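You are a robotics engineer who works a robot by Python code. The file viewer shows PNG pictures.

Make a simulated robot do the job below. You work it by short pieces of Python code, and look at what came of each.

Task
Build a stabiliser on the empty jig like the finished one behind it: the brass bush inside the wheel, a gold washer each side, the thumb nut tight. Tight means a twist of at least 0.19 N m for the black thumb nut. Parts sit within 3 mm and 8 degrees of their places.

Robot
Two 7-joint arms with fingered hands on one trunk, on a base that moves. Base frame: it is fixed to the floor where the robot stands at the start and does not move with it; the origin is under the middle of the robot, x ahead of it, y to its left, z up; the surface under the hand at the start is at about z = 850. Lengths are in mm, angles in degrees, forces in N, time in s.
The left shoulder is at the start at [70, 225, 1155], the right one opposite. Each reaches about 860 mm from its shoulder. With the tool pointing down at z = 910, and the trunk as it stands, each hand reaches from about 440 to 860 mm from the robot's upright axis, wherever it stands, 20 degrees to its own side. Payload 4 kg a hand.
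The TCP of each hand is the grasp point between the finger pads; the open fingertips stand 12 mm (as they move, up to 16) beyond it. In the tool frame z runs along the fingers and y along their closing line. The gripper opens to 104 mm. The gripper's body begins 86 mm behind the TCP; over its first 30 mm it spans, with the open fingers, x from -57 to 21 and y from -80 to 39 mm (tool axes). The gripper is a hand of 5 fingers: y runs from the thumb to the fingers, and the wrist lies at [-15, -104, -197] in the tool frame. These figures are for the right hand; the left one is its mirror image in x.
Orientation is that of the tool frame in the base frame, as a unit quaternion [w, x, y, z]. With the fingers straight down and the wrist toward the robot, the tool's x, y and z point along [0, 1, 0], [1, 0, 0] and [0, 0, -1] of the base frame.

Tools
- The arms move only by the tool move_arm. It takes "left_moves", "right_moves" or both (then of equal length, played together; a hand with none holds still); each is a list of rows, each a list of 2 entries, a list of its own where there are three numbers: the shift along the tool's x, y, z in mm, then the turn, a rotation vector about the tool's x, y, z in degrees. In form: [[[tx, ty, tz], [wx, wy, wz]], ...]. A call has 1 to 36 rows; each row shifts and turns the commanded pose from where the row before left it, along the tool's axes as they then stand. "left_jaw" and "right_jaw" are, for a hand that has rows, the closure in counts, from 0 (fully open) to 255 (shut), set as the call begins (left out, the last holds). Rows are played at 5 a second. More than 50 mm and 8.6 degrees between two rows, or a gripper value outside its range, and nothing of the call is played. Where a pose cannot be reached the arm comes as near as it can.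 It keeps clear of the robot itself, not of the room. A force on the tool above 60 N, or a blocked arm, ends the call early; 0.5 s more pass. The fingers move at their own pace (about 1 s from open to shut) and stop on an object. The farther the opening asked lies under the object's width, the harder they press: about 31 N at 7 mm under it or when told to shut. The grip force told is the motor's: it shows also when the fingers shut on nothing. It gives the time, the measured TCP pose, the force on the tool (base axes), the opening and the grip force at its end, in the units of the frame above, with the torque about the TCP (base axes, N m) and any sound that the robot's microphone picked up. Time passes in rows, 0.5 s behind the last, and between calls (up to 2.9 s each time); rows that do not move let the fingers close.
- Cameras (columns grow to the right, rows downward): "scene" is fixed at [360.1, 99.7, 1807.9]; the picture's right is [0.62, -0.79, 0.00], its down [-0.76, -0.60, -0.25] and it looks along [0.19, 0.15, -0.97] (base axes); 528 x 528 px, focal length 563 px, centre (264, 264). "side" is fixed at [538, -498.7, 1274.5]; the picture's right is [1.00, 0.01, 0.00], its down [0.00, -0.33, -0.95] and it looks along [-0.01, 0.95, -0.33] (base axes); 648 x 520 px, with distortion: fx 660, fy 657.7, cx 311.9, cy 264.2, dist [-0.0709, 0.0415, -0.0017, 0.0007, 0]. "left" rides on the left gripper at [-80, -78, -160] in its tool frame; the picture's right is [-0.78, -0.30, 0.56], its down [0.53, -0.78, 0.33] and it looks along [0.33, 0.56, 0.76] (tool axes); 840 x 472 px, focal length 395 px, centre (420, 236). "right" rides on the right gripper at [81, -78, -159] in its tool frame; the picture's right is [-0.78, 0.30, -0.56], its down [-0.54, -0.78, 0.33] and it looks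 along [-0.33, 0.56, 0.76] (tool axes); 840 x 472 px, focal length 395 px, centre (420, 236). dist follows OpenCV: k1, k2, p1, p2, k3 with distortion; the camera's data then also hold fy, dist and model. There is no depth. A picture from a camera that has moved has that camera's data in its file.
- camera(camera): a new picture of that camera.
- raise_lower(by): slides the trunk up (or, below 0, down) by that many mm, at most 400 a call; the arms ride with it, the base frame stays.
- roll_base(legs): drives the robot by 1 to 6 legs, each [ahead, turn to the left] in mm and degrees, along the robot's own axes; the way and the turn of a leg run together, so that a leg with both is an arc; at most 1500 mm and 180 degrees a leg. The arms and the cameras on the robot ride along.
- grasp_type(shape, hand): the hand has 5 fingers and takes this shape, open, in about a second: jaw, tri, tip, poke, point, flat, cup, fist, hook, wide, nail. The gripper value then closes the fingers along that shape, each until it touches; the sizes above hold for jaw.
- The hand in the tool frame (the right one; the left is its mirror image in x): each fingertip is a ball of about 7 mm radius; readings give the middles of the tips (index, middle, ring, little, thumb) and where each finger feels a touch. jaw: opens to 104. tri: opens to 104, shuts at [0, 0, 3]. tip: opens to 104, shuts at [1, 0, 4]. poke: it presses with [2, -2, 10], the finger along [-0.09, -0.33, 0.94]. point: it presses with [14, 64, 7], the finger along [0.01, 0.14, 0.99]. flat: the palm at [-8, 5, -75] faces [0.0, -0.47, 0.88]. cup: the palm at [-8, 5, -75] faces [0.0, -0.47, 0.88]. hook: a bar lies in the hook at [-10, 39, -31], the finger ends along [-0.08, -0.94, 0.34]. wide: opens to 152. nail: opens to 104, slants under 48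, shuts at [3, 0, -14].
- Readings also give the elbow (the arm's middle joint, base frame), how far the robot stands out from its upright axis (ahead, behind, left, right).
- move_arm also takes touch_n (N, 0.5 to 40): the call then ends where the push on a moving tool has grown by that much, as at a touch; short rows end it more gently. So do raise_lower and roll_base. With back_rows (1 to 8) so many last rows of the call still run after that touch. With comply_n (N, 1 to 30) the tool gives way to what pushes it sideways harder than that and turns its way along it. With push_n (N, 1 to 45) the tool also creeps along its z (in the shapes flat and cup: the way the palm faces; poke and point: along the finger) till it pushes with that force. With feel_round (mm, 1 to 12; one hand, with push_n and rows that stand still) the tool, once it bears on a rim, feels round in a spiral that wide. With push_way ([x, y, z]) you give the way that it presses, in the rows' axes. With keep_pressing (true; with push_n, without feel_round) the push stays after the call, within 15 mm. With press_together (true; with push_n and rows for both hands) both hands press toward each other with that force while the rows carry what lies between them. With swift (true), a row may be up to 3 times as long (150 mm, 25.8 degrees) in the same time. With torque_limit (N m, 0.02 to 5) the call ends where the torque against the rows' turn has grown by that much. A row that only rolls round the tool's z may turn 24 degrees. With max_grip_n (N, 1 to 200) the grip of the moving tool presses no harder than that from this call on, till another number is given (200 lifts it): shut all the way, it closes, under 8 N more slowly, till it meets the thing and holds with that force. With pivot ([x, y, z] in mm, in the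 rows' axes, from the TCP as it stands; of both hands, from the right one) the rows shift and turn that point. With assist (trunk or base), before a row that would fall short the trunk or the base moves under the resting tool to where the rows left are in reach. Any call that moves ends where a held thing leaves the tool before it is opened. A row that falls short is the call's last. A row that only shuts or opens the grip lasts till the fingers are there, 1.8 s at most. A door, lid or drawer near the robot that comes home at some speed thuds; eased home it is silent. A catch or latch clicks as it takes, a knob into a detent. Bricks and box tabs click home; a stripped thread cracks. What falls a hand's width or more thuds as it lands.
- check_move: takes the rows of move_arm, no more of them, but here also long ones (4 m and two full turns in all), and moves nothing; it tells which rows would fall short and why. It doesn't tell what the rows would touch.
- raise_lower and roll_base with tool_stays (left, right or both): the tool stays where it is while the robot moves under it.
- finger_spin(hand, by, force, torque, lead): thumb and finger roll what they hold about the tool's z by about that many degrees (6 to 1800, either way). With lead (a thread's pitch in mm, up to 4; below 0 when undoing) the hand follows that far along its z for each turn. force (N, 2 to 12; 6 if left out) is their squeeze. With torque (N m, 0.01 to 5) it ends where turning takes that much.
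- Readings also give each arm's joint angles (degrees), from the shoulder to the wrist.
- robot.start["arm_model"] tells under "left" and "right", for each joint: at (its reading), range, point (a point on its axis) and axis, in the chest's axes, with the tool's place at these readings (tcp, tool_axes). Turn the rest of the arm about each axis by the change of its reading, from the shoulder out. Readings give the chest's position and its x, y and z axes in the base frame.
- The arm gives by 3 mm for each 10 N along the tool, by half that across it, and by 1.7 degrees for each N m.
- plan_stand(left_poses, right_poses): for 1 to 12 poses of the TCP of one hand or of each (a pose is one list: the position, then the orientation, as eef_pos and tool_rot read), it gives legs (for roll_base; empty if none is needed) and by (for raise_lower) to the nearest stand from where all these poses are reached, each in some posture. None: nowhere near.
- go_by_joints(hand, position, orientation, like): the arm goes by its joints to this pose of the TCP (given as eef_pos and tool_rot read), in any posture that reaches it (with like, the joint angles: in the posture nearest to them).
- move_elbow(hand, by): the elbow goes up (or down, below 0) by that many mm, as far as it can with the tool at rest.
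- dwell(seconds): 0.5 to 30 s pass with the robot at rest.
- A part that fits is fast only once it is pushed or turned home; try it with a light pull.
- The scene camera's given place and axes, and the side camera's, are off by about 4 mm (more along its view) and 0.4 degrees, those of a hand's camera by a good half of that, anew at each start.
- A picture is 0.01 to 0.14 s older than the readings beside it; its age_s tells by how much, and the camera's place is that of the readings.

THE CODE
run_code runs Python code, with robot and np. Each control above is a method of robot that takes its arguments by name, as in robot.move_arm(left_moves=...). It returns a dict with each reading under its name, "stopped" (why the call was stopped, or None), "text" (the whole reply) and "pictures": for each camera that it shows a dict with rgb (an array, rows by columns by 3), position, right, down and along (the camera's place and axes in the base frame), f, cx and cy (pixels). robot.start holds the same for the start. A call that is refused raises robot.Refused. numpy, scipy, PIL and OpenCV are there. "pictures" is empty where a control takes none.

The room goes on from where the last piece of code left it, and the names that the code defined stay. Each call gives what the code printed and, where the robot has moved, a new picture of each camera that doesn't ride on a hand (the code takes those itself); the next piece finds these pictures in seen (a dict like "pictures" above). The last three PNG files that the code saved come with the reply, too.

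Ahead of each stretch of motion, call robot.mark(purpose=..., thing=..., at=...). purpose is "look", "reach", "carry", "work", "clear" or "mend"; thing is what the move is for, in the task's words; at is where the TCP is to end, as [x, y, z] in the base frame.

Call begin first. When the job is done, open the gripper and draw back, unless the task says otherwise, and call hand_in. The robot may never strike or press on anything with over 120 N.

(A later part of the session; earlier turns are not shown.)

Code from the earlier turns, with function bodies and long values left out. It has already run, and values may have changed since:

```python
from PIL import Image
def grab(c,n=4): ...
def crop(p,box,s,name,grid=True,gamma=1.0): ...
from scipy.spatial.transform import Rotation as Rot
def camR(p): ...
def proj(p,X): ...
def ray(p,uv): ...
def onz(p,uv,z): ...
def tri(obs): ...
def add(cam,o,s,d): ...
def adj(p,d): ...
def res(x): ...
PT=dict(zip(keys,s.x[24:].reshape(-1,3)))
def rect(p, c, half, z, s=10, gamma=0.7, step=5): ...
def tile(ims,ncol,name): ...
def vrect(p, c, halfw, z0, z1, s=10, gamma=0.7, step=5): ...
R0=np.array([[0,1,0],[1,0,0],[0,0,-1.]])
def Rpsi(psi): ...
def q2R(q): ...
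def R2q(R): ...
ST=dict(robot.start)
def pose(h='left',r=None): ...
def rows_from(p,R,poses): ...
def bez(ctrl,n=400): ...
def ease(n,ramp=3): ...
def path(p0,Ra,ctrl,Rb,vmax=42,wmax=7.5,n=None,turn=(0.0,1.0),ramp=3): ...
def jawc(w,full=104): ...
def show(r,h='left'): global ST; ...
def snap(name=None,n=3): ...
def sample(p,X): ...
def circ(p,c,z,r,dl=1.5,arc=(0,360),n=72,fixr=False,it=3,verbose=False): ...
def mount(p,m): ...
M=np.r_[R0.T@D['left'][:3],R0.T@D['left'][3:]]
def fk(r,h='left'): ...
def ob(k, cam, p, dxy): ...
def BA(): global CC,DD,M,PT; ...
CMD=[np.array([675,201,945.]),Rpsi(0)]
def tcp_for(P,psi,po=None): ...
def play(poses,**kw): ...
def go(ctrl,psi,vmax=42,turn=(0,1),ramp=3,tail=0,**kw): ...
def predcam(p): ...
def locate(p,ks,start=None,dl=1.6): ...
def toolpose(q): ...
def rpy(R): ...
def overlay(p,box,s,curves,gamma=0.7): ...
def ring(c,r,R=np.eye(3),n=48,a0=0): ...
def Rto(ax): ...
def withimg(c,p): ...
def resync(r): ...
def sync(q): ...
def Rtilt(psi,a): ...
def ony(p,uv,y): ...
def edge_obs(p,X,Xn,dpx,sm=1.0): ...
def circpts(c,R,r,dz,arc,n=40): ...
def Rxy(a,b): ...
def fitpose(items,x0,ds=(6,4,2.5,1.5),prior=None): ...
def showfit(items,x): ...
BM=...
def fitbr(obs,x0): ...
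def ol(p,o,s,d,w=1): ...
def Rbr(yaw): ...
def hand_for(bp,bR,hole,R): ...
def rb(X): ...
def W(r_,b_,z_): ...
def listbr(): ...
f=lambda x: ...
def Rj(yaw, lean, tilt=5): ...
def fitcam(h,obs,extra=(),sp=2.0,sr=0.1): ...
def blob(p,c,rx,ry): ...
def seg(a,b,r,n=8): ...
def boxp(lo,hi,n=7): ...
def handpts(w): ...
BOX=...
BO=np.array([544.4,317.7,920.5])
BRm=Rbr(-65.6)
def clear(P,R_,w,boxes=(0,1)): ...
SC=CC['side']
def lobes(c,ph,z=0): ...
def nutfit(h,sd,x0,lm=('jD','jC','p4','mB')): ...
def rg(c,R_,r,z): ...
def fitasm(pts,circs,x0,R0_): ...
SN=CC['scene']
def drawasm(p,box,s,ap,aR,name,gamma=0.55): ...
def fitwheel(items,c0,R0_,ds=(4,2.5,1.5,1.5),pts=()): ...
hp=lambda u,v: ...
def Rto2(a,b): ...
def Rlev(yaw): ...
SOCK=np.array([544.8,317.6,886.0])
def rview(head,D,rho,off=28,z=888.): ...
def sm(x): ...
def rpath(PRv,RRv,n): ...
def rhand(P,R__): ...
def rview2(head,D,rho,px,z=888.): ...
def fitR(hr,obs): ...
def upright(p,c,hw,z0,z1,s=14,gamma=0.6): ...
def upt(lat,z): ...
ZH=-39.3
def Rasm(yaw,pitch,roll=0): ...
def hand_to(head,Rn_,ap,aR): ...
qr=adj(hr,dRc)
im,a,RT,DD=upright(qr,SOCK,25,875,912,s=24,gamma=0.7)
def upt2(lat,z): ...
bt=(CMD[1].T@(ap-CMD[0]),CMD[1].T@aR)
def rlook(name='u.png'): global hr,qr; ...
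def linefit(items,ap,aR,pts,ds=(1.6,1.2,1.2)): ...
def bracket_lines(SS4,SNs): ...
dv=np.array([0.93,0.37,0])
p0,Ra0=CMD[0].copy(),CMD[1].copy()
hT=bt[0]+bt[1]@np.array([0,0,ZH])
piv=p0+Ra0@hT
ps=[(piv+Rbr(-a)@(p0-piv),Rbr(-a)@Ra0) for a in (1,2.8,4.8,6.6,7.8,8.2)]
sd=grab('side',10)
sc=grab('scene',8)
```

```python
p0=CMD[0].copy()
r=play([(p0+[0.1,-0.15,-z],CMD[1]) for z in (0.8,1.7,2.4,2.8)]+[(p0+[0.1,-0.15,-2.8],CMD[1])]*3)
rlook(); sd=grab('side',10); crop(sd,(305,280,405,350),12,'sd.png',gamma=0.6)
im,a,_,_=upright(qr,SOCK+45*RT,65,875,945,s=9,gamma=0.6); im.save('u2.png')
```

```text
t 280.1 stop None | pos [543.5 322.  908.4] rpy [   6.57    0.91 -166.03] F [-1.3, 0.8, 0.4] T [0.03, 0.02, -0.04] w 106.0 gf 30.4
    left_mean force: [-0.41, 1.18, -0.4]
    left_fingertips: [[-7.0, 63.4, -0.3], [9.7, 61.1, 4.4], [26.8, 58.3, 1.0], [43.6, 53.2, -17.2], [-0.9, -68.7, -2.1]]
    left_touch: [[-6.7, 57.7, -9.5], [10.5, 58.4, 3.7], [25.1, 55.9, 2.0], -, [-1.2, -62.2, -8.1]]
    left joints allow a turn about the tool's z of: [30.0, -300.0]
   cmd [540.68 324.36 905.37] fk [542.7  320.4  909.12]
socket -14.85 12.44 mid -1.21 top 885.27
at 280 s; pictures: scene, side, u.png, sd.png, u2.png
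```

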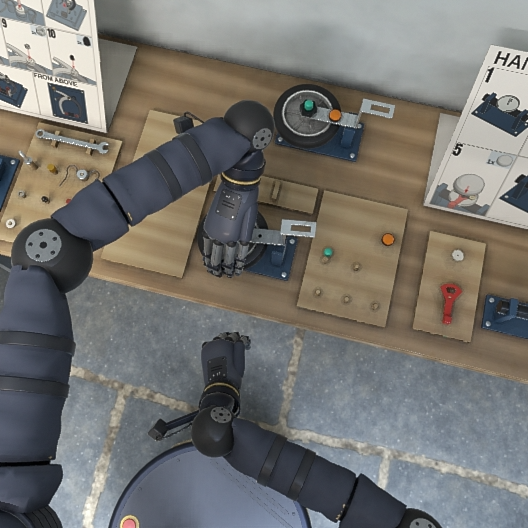

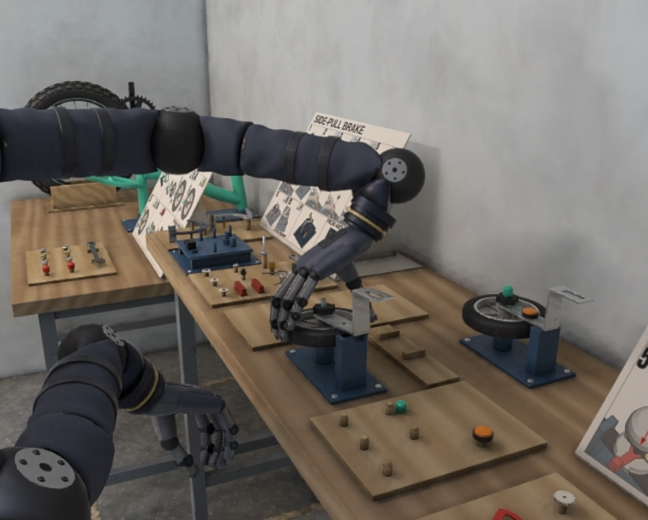

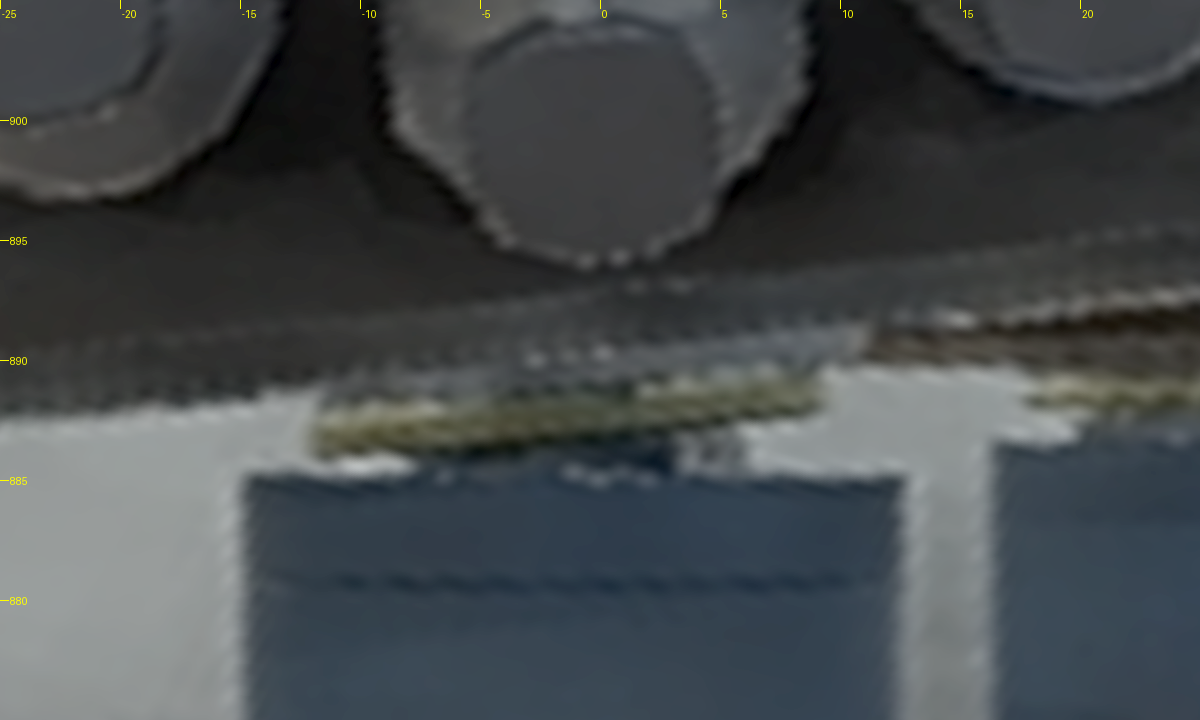

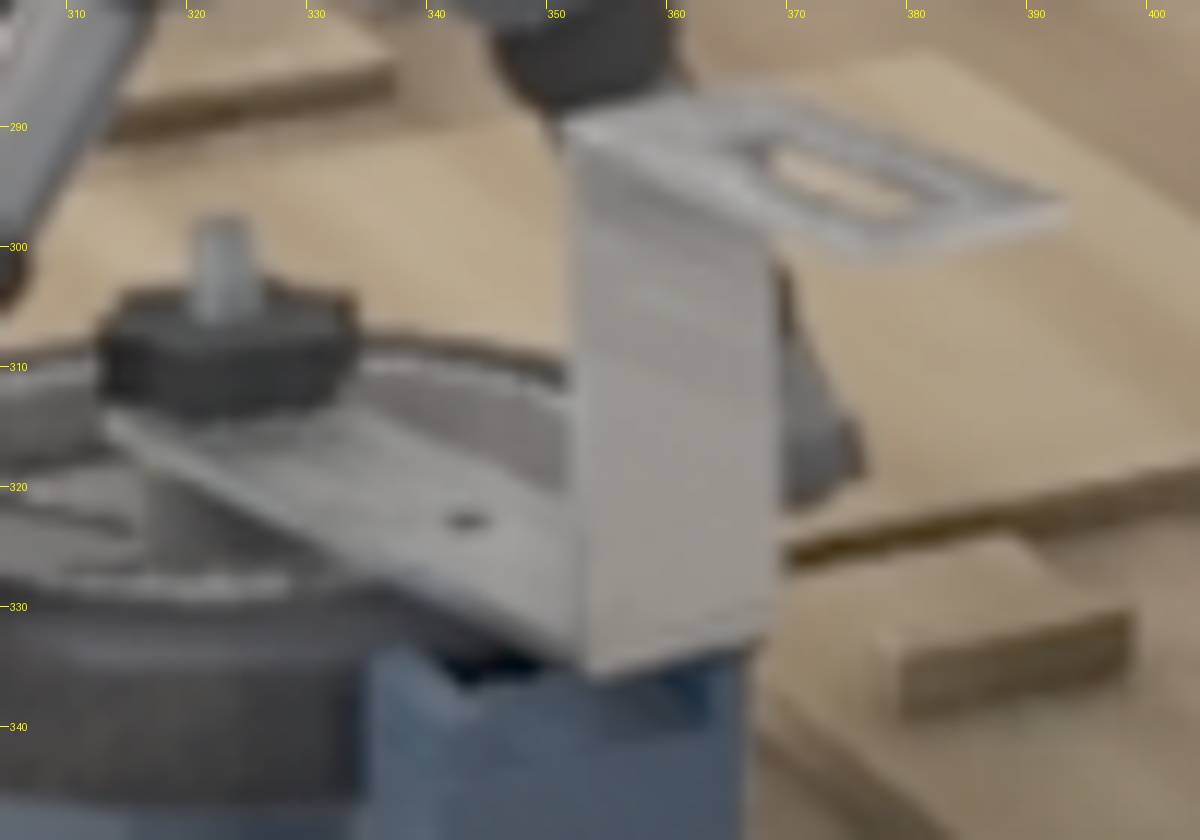

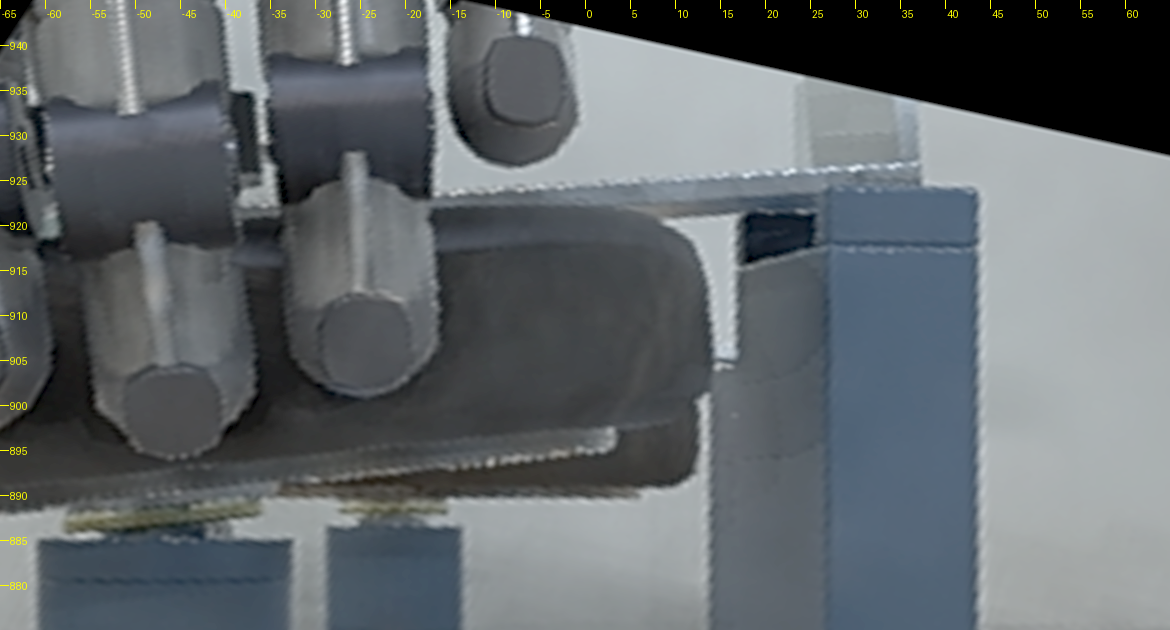

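```python
sd=withimg(SC,grab('side',6)); sn=withimg(SN,grab('scene',6)); h=snap(n=6)
Image.fromarray(sd['rgb']).resize((1296,1040),Image.BICUBIC).save('a.png')
Image.fromarray(sn['rgb']).resize((1056,1056),Image.BICUBIC).save('b.png')
Image.fromarray(h['rgb']).resize((1680,944),Image.BICUBIC).save('c.png')
print(ST['text'])
print(BOX,BM,BRm,BO,R0)
```

```text
t: 280.1
left_eef_pos: [543.5, 322.0, 908.4]
left_tool_rot: [0.029, 0.786, -0.615, 0.05]
left_force: [-1.3, 0.8, 0.4]
left_mean force: [-0.41, 1.18, -0.4]
left_ft_torque: [0.03, 0.02, -0.04]
left_grip_width: 106.0
left_grip_force: 30.4
left_shape: wide
left_fingertips: [[-7.0, 63.4, -0.3], [9.7, 61.1, 4.4], [26.8, 58.3, 1.0], [43.6, 53.2, -17.2], [-0.9, -68.7, -2.1]]
left_touch: [[-6.7, 57.7, -9.5], [10.5, 58.4, 3.7], [25.1, 55.9, 2.0], -, [-1.2, -62.2, -8.1]]
left_joint angles: [86.2, 39.2, -93.9, 55.1, 114.9, -111.5, -149.2]
left_elbow: [336.6, 416.3, 1145.7]
right_eef_pos: [385.8, 208.2, 760.6]
right_tool_rot: [0.126, 0.326, 0.937, -0.015]
right_force: [-0.9, 1.4, 0.2]
right_mean force: [0.03, 0.13, 0.26]
right_ft_torque: [0.01, -0.01, 0.01]
right_grip_width: 11.1
right_grip_force: 0.0
right_shape: jaw
right_fingertips: [[6.0, 12.2, 4.6], [-11.4, 11.3, 3.8], [-27.0, 13.0, 1.4], [-43.7, 15.1, -11.9], [-0.2, -12.8, 2.2]]
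right_joint angles: [57.1, -6.9, -100.8, 91.7, -163.8, 72.1, -124.9]
right_elbow: [344.9, -164.8, 987.1]
left joints allow a turn about the tool's z of: [30.0, -300.0]
trunk travel left (down, up): [-659.0, 281.0]
robot x, y, heading: [-1.7, 1.5, -0.0]
stands out: [697.0, 270.0, 483.0, 308.0]
chest position: [0.4, 0.0, 1164.0]
chest axes: [[1.0, 0.0001, -0.0001], [-0.0001, 1.0, -0.0004], [0.0001, 0.0004, 1.0]]
[((87, -11.7, 53), (140, 11.7, 56)), ((87, -11.7, -3), (90, 11.7, 56)), ((-12, -11.7, -3), (90, 11.7, 0)), ((70, -17.3, -66), (87.5, 17.3, 3.3)), ((-4, -4, 0), (4, 4, 22.5))] {'B': (0, 0, 0), 'S': (48, 0, 0), 'tBL': (87.1, 11.6, 56), 'tFL': (87.1, -11.6, 56), 'tBR': (139.7, 11.6, 56), 'tFR': (139.7, -11.6, 56), 'lF': (90, -11.6, -3), 'lB': (90, 11.6, -3), 'sBL': (np.float64(101.39028402222466), np.float64(4.7535948664395), np.float64(55.855043860536625)), 'sBR': (np.float64(132.8266277765788), np.float64(5.051772064109234), np.float64(55.855043860536625)), 'sFR': (np.float64(132.50591011838952), np.float64(-5.940979189632438), np.float64(55.855043860536625)), 'sFL': (np.float64(101.4416092361868), np.float64(-5.701248090967775), np.float64(55.855043860536625)), 'iF': (87.1, -11.6, 0), 'iB': (87.1, 11.6, 0), 'uF': (139.7, -11.6, 53)} [[ 0.41  0.91  0.  ]
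 [-0.91  0.41 -0.  ]
 [-0.    0.    1.  ]] [544.4 317.7 920.5] [[ 0.  1.  0.]
 [ 1.  0.  0.]
 [ 0.  0. -1.]]
at 280 s; pictures: a.png, b.png, c.png
```

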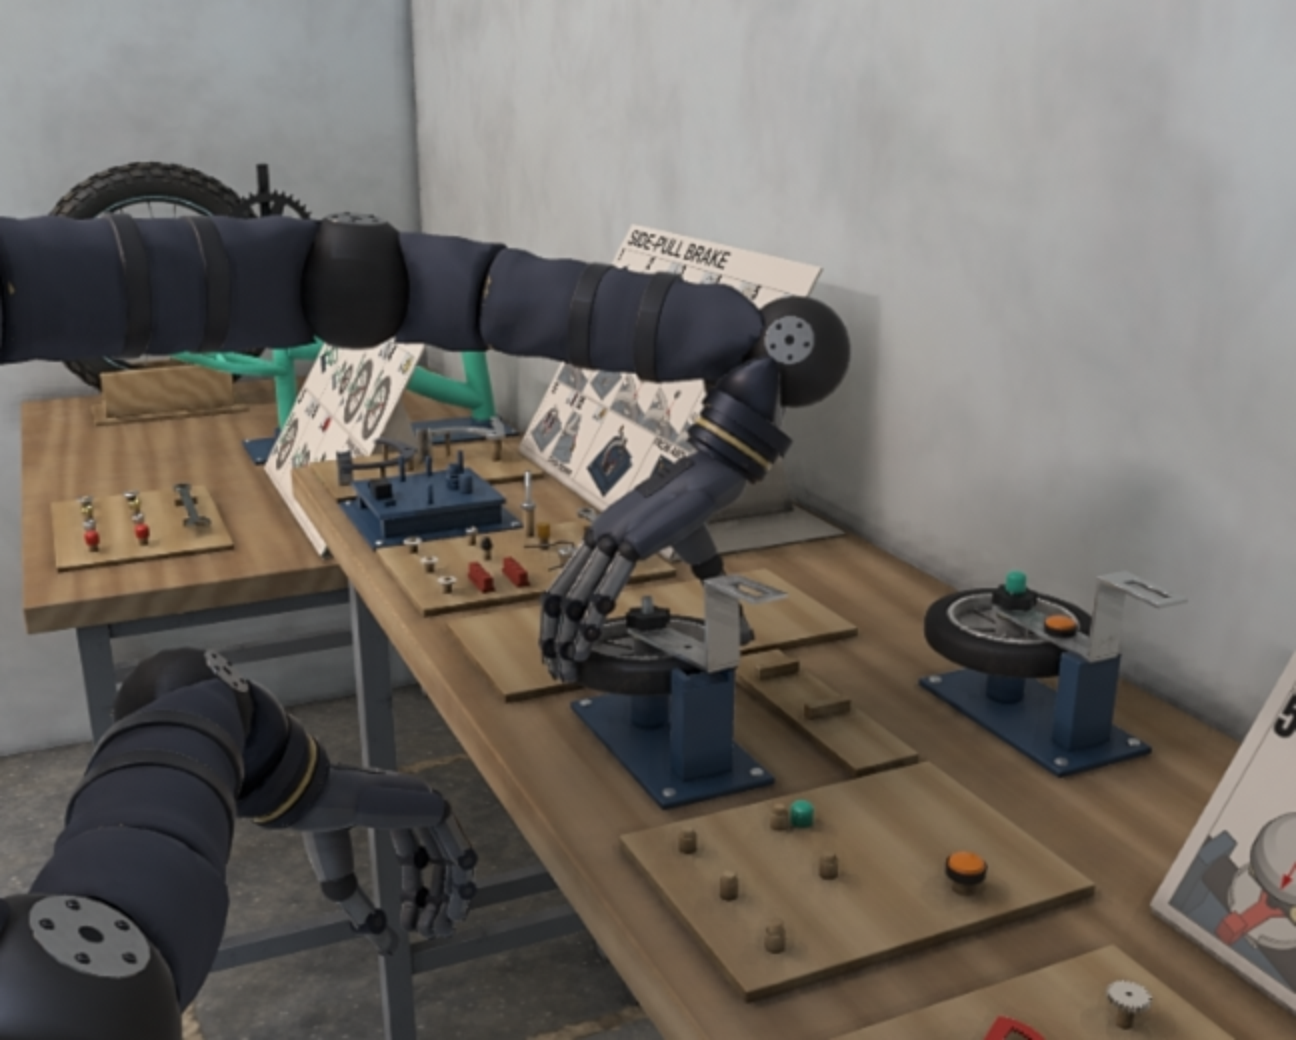

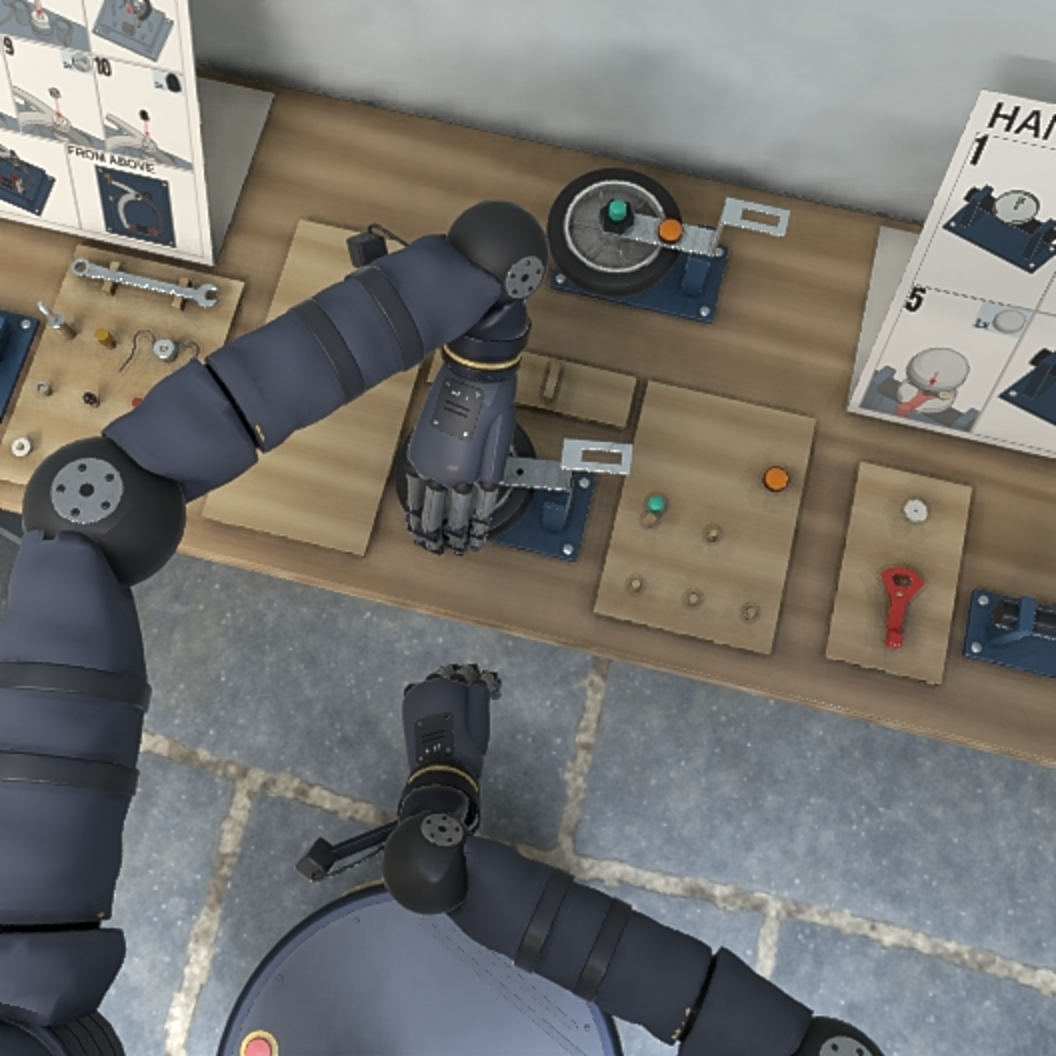

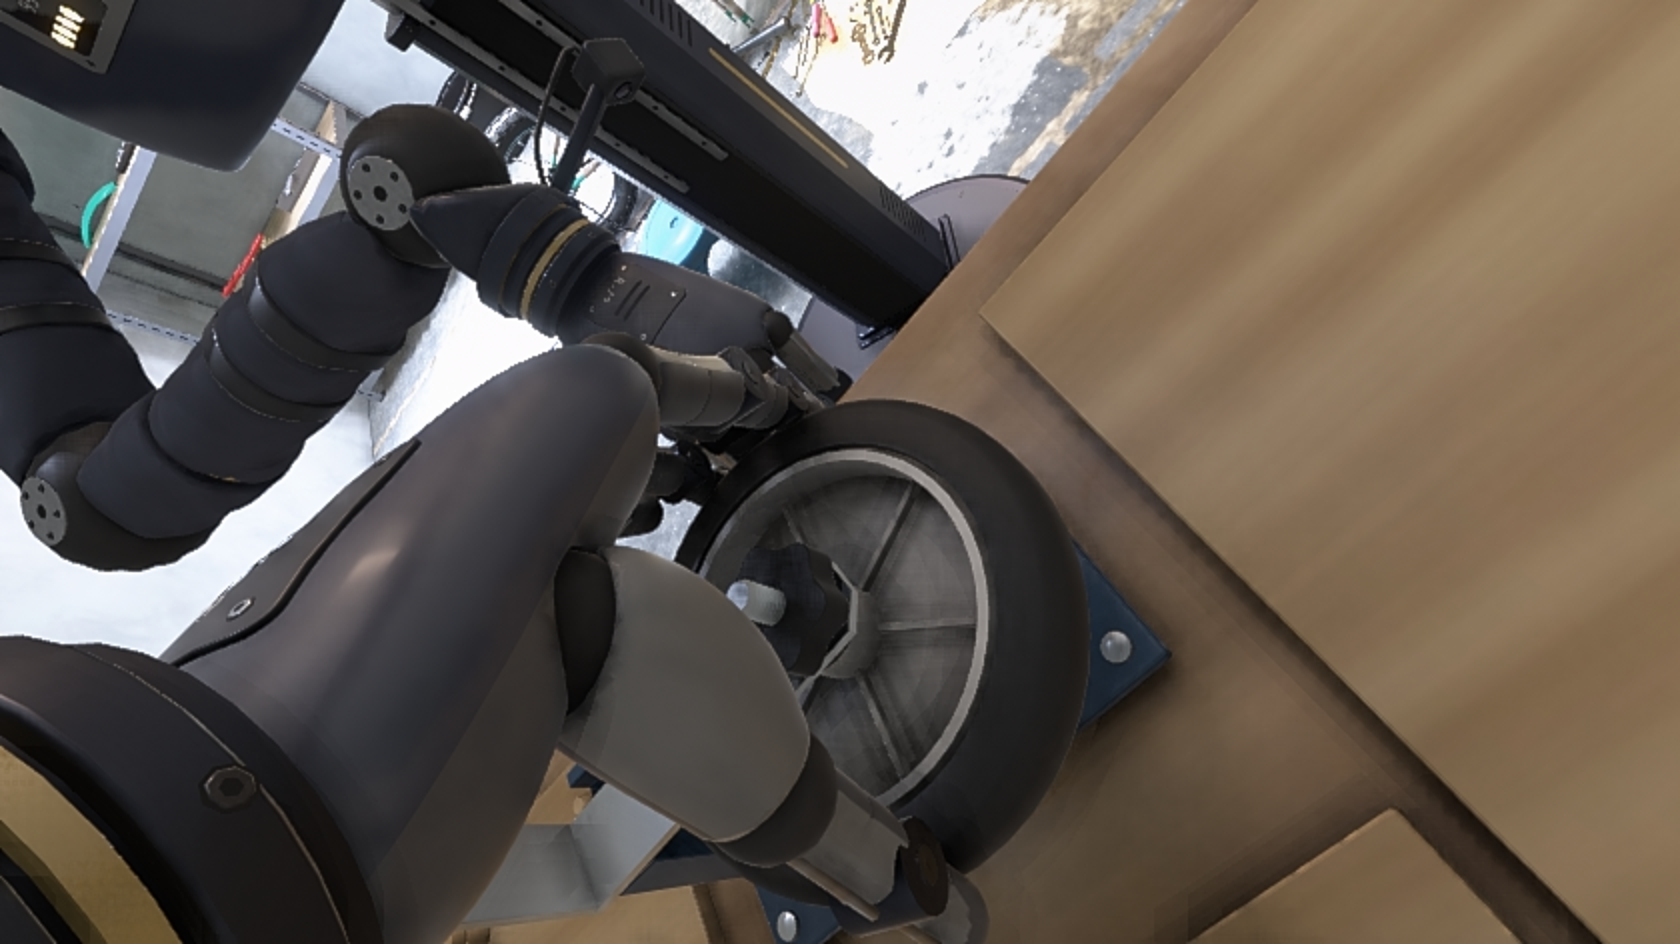

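```python
robot.mark(purpose="clear",thing="wheel",at=[541,324,955])
r=play([(CMD[0],CMD[1])]*3,left_jaw=jawc(146,152))
sd=withimg(SC,grab('side',6)); h=snap(n=6)
crop(sd,(250,260,420,410),7,'a.png',gamma=0.7)
rlook('b.png')
Image.fromarray(h['rgb']).resize((1680,944),Image.BICUBIC).save('c.png')
```

```text
t 281.9 stop None | pos [542.6 320.1 907.9] rpy [   6.71    0.72 -165.88] F [0.5, -0.2, 0.4] T [-0.03, -0.01, 0.02] w 146.8 gf 0.1
    left_mean force: [-0.45, 0.25, 0.05]
    left_fingertips: [[-6.0, 80.1, -12.1], [10.5, 80.0, -11.0], [26.7, 80.9, -14.4], [45.0, 76.3, -35.0], [0.2, -80.4, -11.5]]
    left joints allow a turn about the tool's z of: [30.0, -300.0]
   cmd [540.68 324.36 905.37] fk [542.62 320.06 908.22]
socket -13.23 14.06 mid 0.42 top 886.19
at 282 s; pictures: scene, side, a.png, b.png, c.png
```

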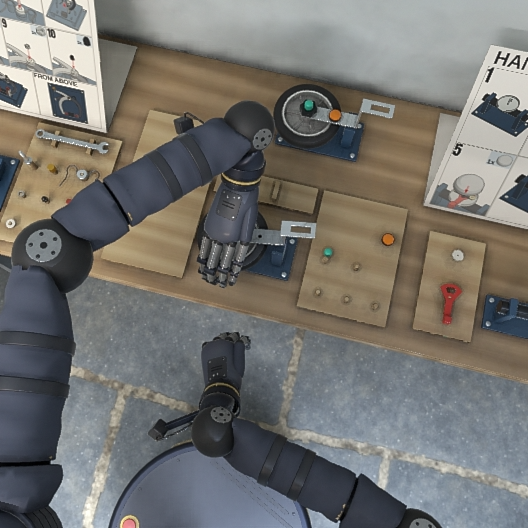

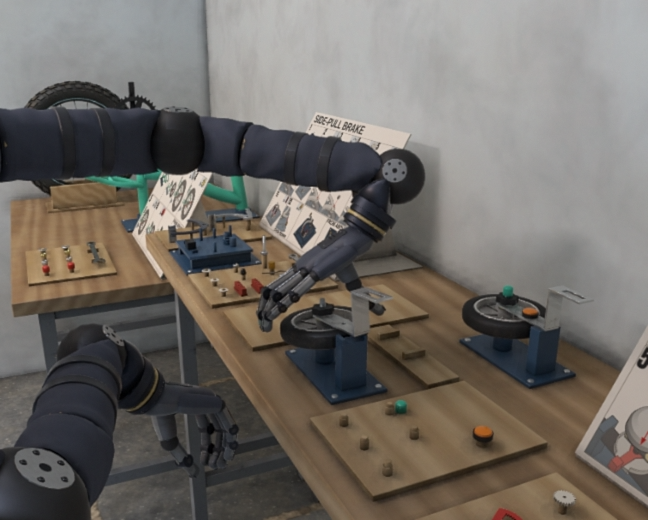

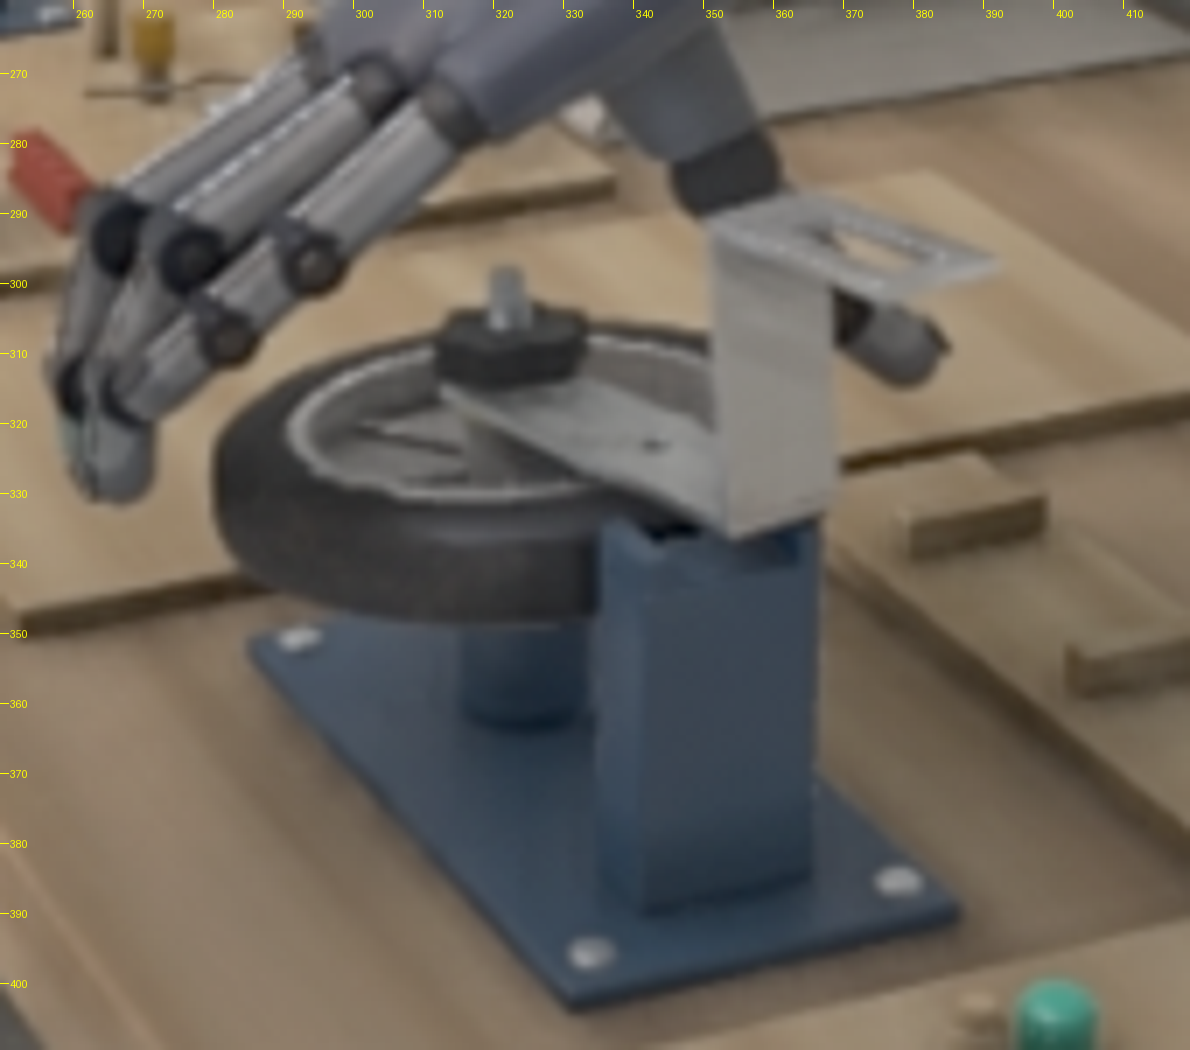

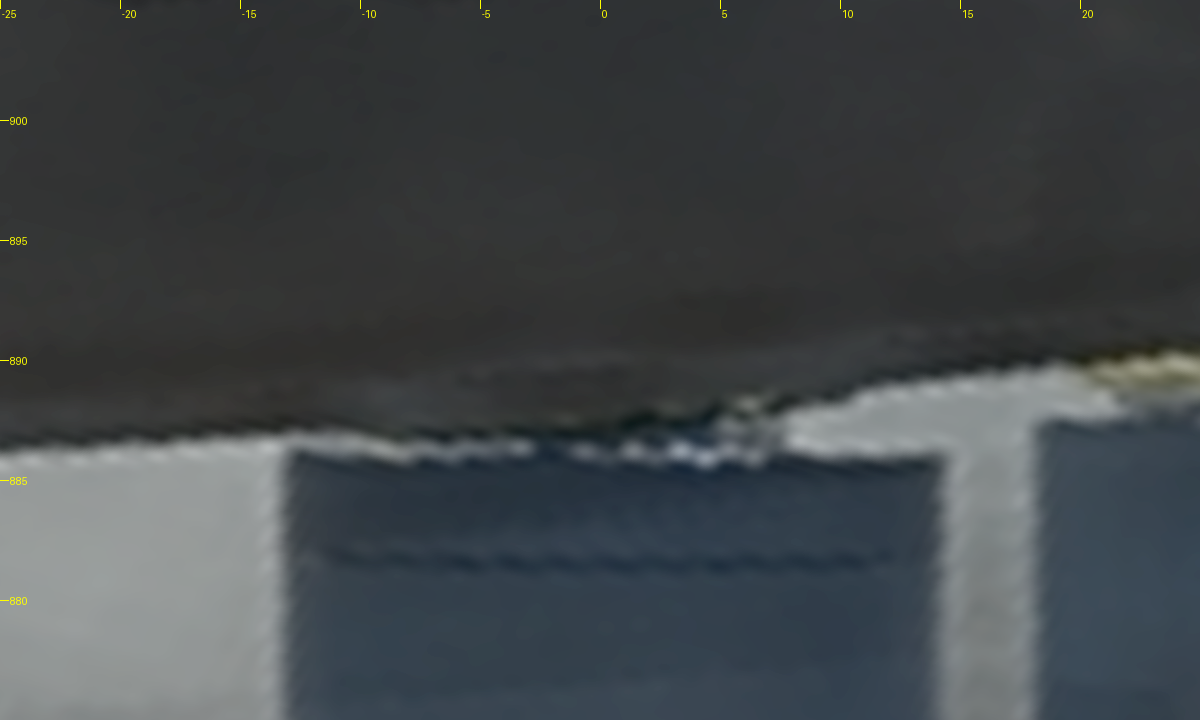

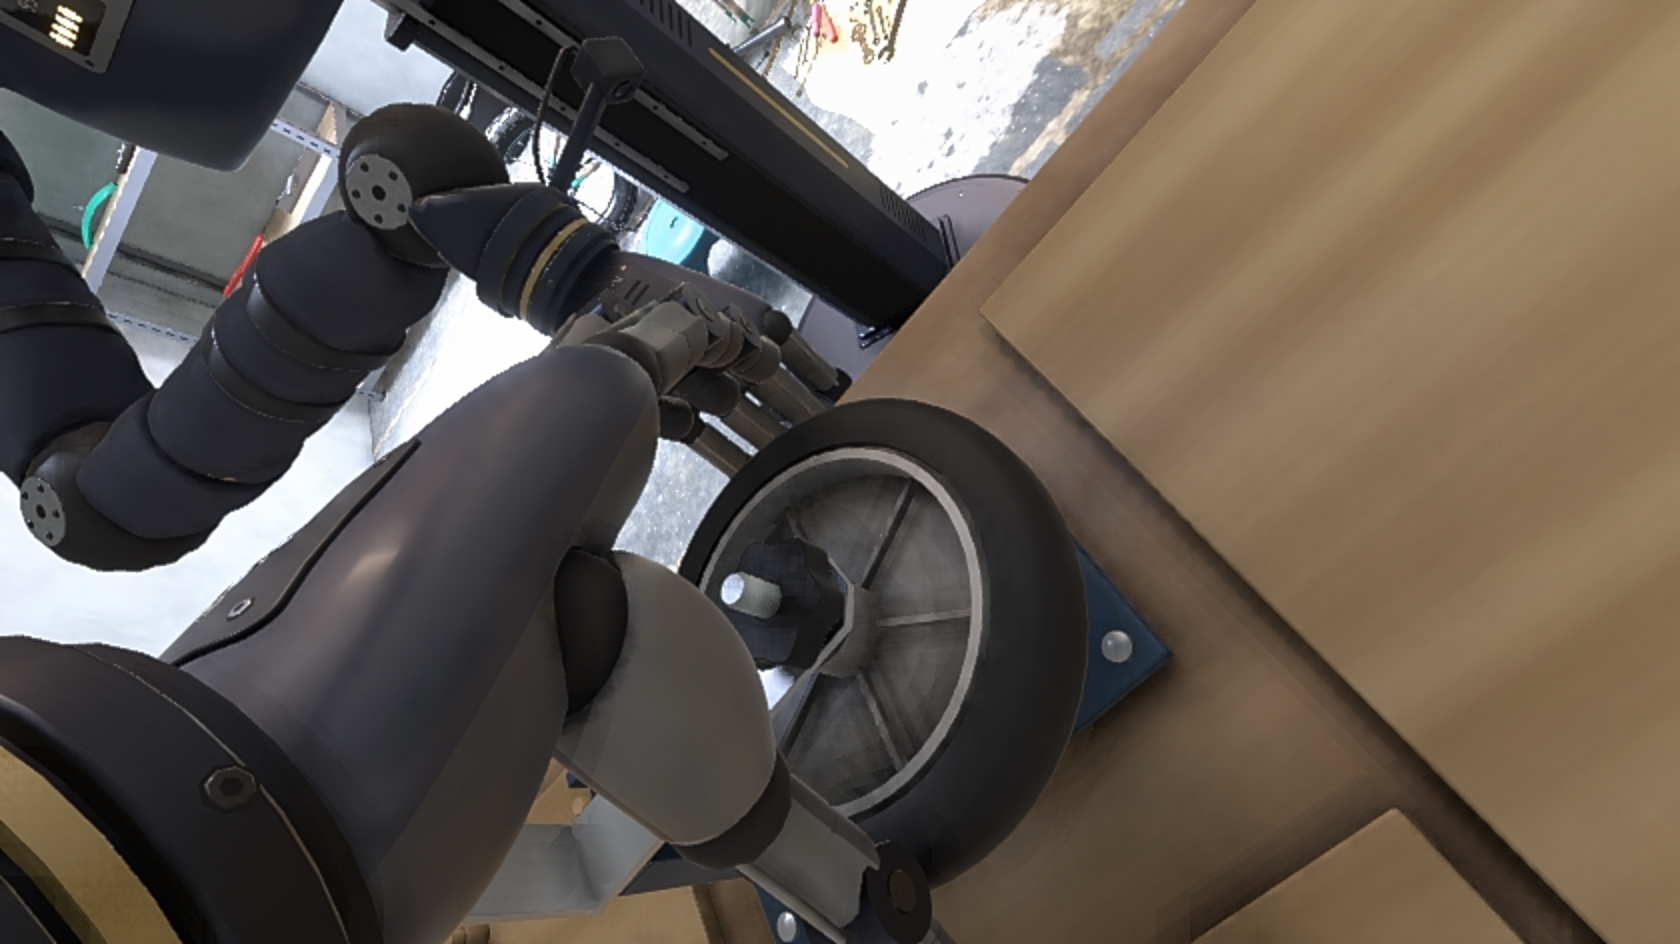

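```python
sd=withimg(SC,grab('side',10)); sn=withimg(SN,grab('scene',10)); h=snap(n=8)
q=locate(h,['jA','jB','jC','jD'][:0] or [k for k in ['jA','jB','jC','jD'] if 0<proj(mount(h,M),PT[k])[0]<840 and 0<proj(mount(h,M),PT[k])[1]<472])
for k in ['jA','jB','jC','jD']: print(k,PT[k],proj(q,PT[k])*2, proj(mount(h,M),PT[k])*2)
crop(sd,(300,280,400,345),14,'a.png',gamma=0.7)
crop(sn,(240,210,330,280),14,'b.png',gamma=0.8)
crop(h,(340,240,460,360),9,'c.png',gamma=0.55)
```

```text
jA [ 0.24 -1.55] 0.05;   jB [-0.   -0.09] 0.1;   jC [ 0.18 -1.86] 0.06;   jD [ 0.23 -0.63] 0.17;
  d [-0.21  1.08 -0.34  0.    0.03  0.05] res 1.4816037137516673 tcp [542.19 322.16 909.83] cmd [540.68 324.36 905.37]
jA [555.86 368.06 854.34] [1117.81  646.13] [1121.97  644.28]
jB [500.02 342.47 853.55] [989.09 486.24] [992.31 484.61]
jC [613.1  243.41 854.39] [787.46 926.99] [790.8  926.06]
jD [556.89 217.82 853.86] [722.14 751.88] [724.83 750.99]
at 282 s; pictures: a.png, b.png, c.png
```

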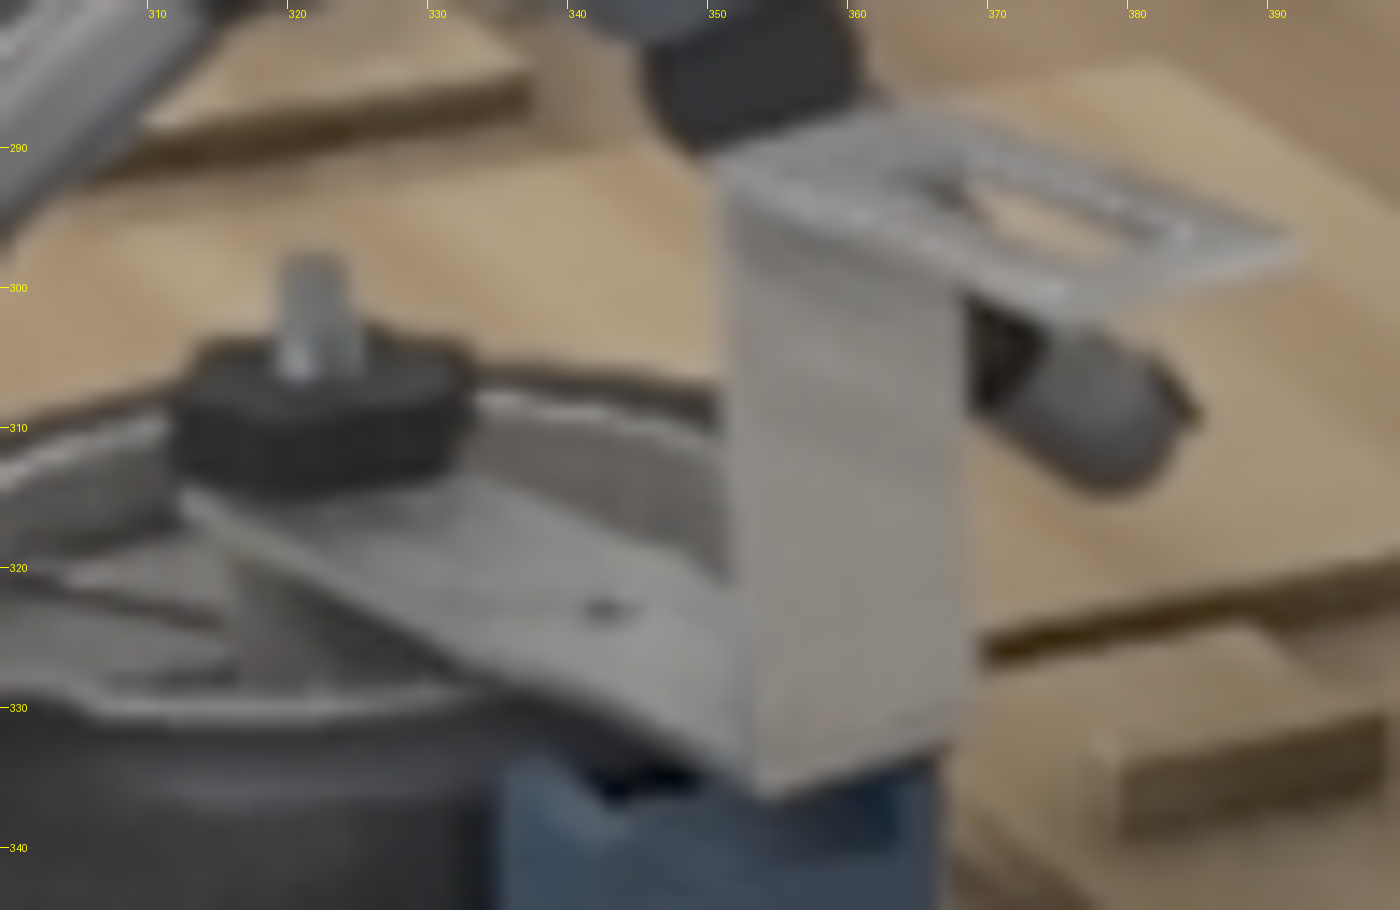

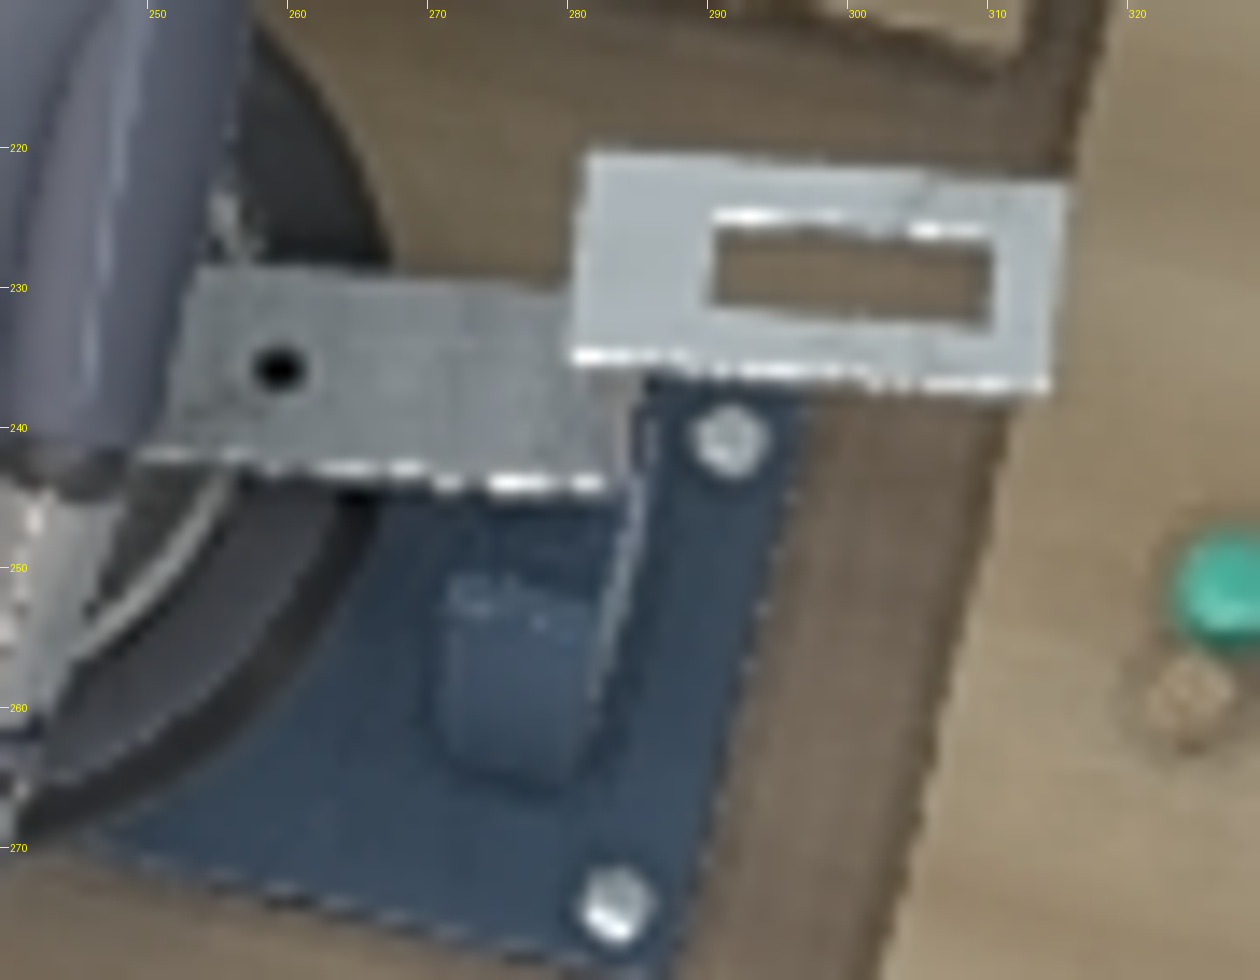

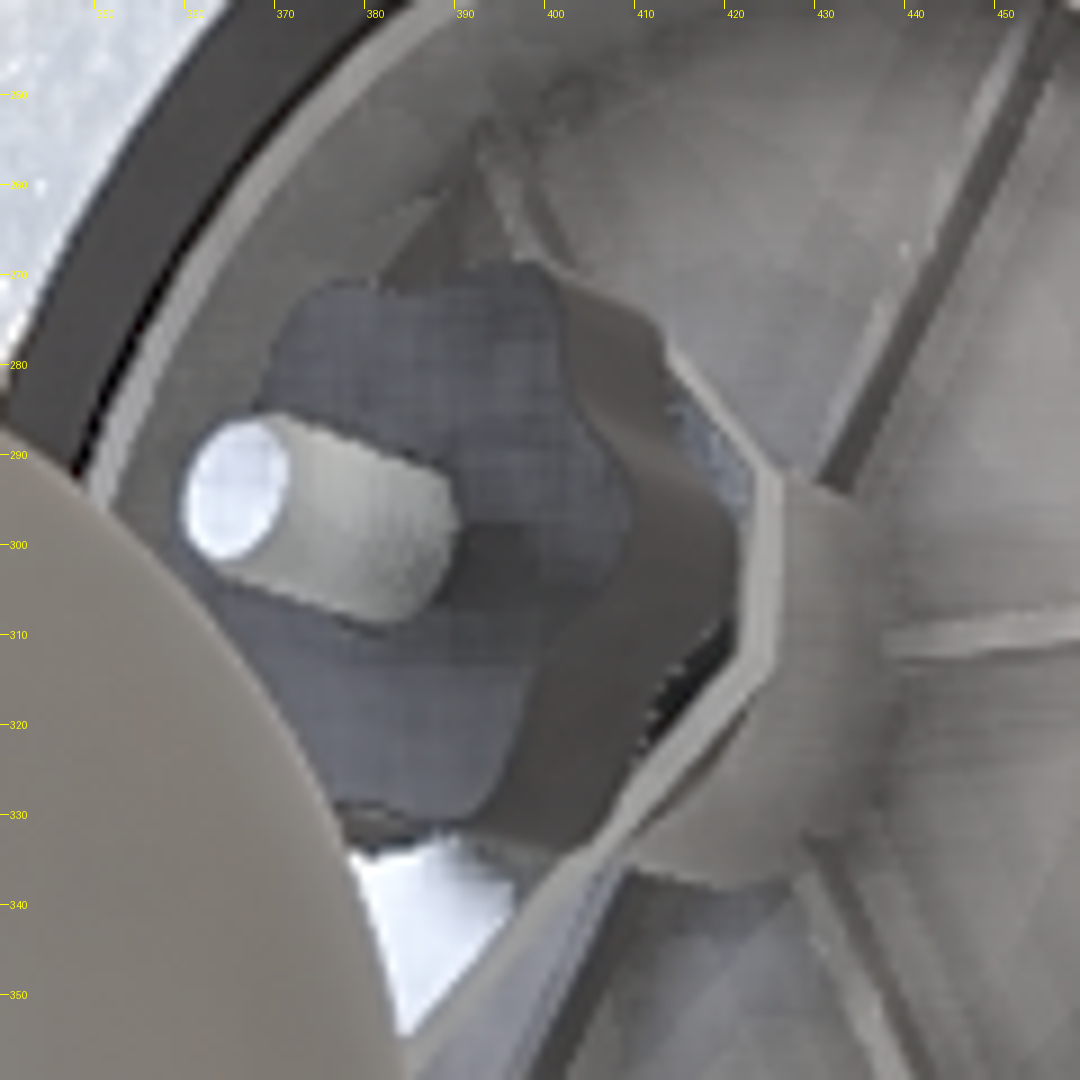

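```python
q=fitcam(h,[(PT['jA'],hp(1116,646.5)),(PT['jC'],hp(786,926))],1.0,0.07)
S_=lambda x,y: np.array([300+x/14-0.4,280+y/14]); N_=lambda x,y: np.array([240+x/14,210+y/14]); H_=lambda x,y: np.array([340+x/9,240+y/9])
pts=[(sd,'tFL',S_(710,160),1),(sd,'tFR',S_(1065,300),1),(sd,'tBR',S_(1305,238),1),(sd,'lF',S_(765,798),1),(sd,'lB',S_(978,735),1),(sd,(0,0,22.1),S_(312,260),1),
(sn,'tBL',N_(585,148),1),(sn,'tBR',N_(1070,182),1),(sn,'tFR',N_(1050,385),1),(sn,'tFL',N_(570,355),1),(sn,'S',N_(279,368),1),(q,(0,0,22.1),H_(236,490),1)]
ap,aR=fitasm(pts,[],[543,320,921],Rot.from_euler('z',-58,degrees=True).as_matrix())
print('nut mid',ap+aR@[0,0,7.3],'head',ap+aR@[0,0,-39.3],'bolt top',ap+aR@[0,0,22.1])
for ph in (0,):
    pass
# lobe tips on top face
for uv in [(335,283),(545,270),(632,520),(470,815)]:
    d=ray(q,H_(*uv)); d=d[1] if isinstance(d,tuple) else d
    c=ap+aR@[0,0,11.3]; n=aR[:,2]; t=((c-q['position'])@n)/(d@n); X=q['position']+t*d-c
    print(uv,round(np.linalg.norm(X),1),round(np.degrees(np.arctan2(X[1],X[0])),1))
print('tool',toolpose(q)[0],rpy(toolpose(q)[1]),rpy(CMD[1]))
```

```text
d [-0.    0.02 -0.    0.31  0.    0.01] res [ 0.6 -0.7 -0.1  0.3]
hole [542.53 319.56 921.3 ] ZYX [-57.75  -5.08   1.25] axis [-0.07  0.06  1.  ] res [ 0.3 -0.5  1.2 -0.1  0.1 -0.1  0.1 -0.1  0.1 -0.2  0.1 -0.2  0.4  0.5 -0.1  0.6  0.   0.6 -0.   0.1  0.1  0.3  0.4 -0.2]
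nut mid [542.05 320.02 928.57] head [545.11 317.08 882.16] bolt top [541.08 320.96 943.31]
(335, 283) 15.2 -168.7
(545, 270) 15.6 135.4
(632, 520) 15.5 77.7
(470, 815) 15.6 16.3
tool [542.79 322.13 909.21] [   6.32    0.88 -166.06] [   6.82    0.83 -166.32]
at 282 s; pictures: none, as the robot has not moved
```

```python
CMD[0]=toolpose(q)[0].copy()
NC=ap+aR@[0,0,7.3]
PB=np.array([0.25,-0.4,7.4])
Rn=Rpsi(-134.8)
Pn=np.array([NC[0],NC[1],927.6])-Rn@PB
print(Pn)
ps=path(CMD[0],CMD[1],[CMD[0]+[0,0,22],Pn+[0,0,17]],Rn,vmax=14,wmax=7.5,turn=(0.1,1),ramp=2)
print(len(ps),robot.check_move(left_moves=rows_from(CMD[0],CMD[1],ps))['text'][:400])
robot.mark(purpose="reach",thing="black thumb nut",at=[float(v) for v in Pn])
r=play(ps,left_jaw=jawc(138,152))
r=show(robot.grasp_type(shape='tip',hand='left'))
sd=withimg(SC,grab('side',6)); h=snap(n=6)
crop(sd,(250,240,420,390),7,'a.png',gamma=0.7)
Image.fromarray(h['rgb']).resize((1680,944),Image.BICUBIC).save('c.png')
```

```text
[541.59 319.92 935.  ]
7 every row is in reach
left fingertips at the last pose, as now bent (base frame): [[481.0, 266.0, 962.0], [493.0, 254.0, 961.0], [504.0, 242.0, 964.0], [520.0, 233.0, 985.0], [598.0, 376.0, 963.0]]
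t 283.8 stop None | pos [542.2 318.4 949.9] rpy [  -0.09    0.21 -134.67] F [-0.2, 0.1, -0.1] T [0.03, -0.03, 0.0] w 138.2 gf 0.0
    left_fingertips: [[-6.0, 77.2, -7.7], [11.7, 76.4, -7.3], [27.4, 77.1, -11.6], [43.5, 73.0, -31.2], [-0.2, -76.5, -8.5]]
    left joints allow a turn about the tool's z of: [60.0, -270.0]
   cmd [541.59 319.92 952.  ] fk [541.24 317.62 950.81]
t 284.7 stop None | pos [542.3 318.6 949.5] rpy [  -0.09    0.21 -134.92] F [0.0, 0.1, -0.7] T [0.0, 0.01, -0.03] w 97.6 gf 0.0
    left_fingertips: [[-1.0, 58.7, 1.6], [9.0, -3.9, -44.6], [24.3, -6.9, -50.6], [36.0, -7.9, -56.0], [-1.5, -59.4, 0.7]]
at 286 s; pictures: scene, side, a.png, c.png
```

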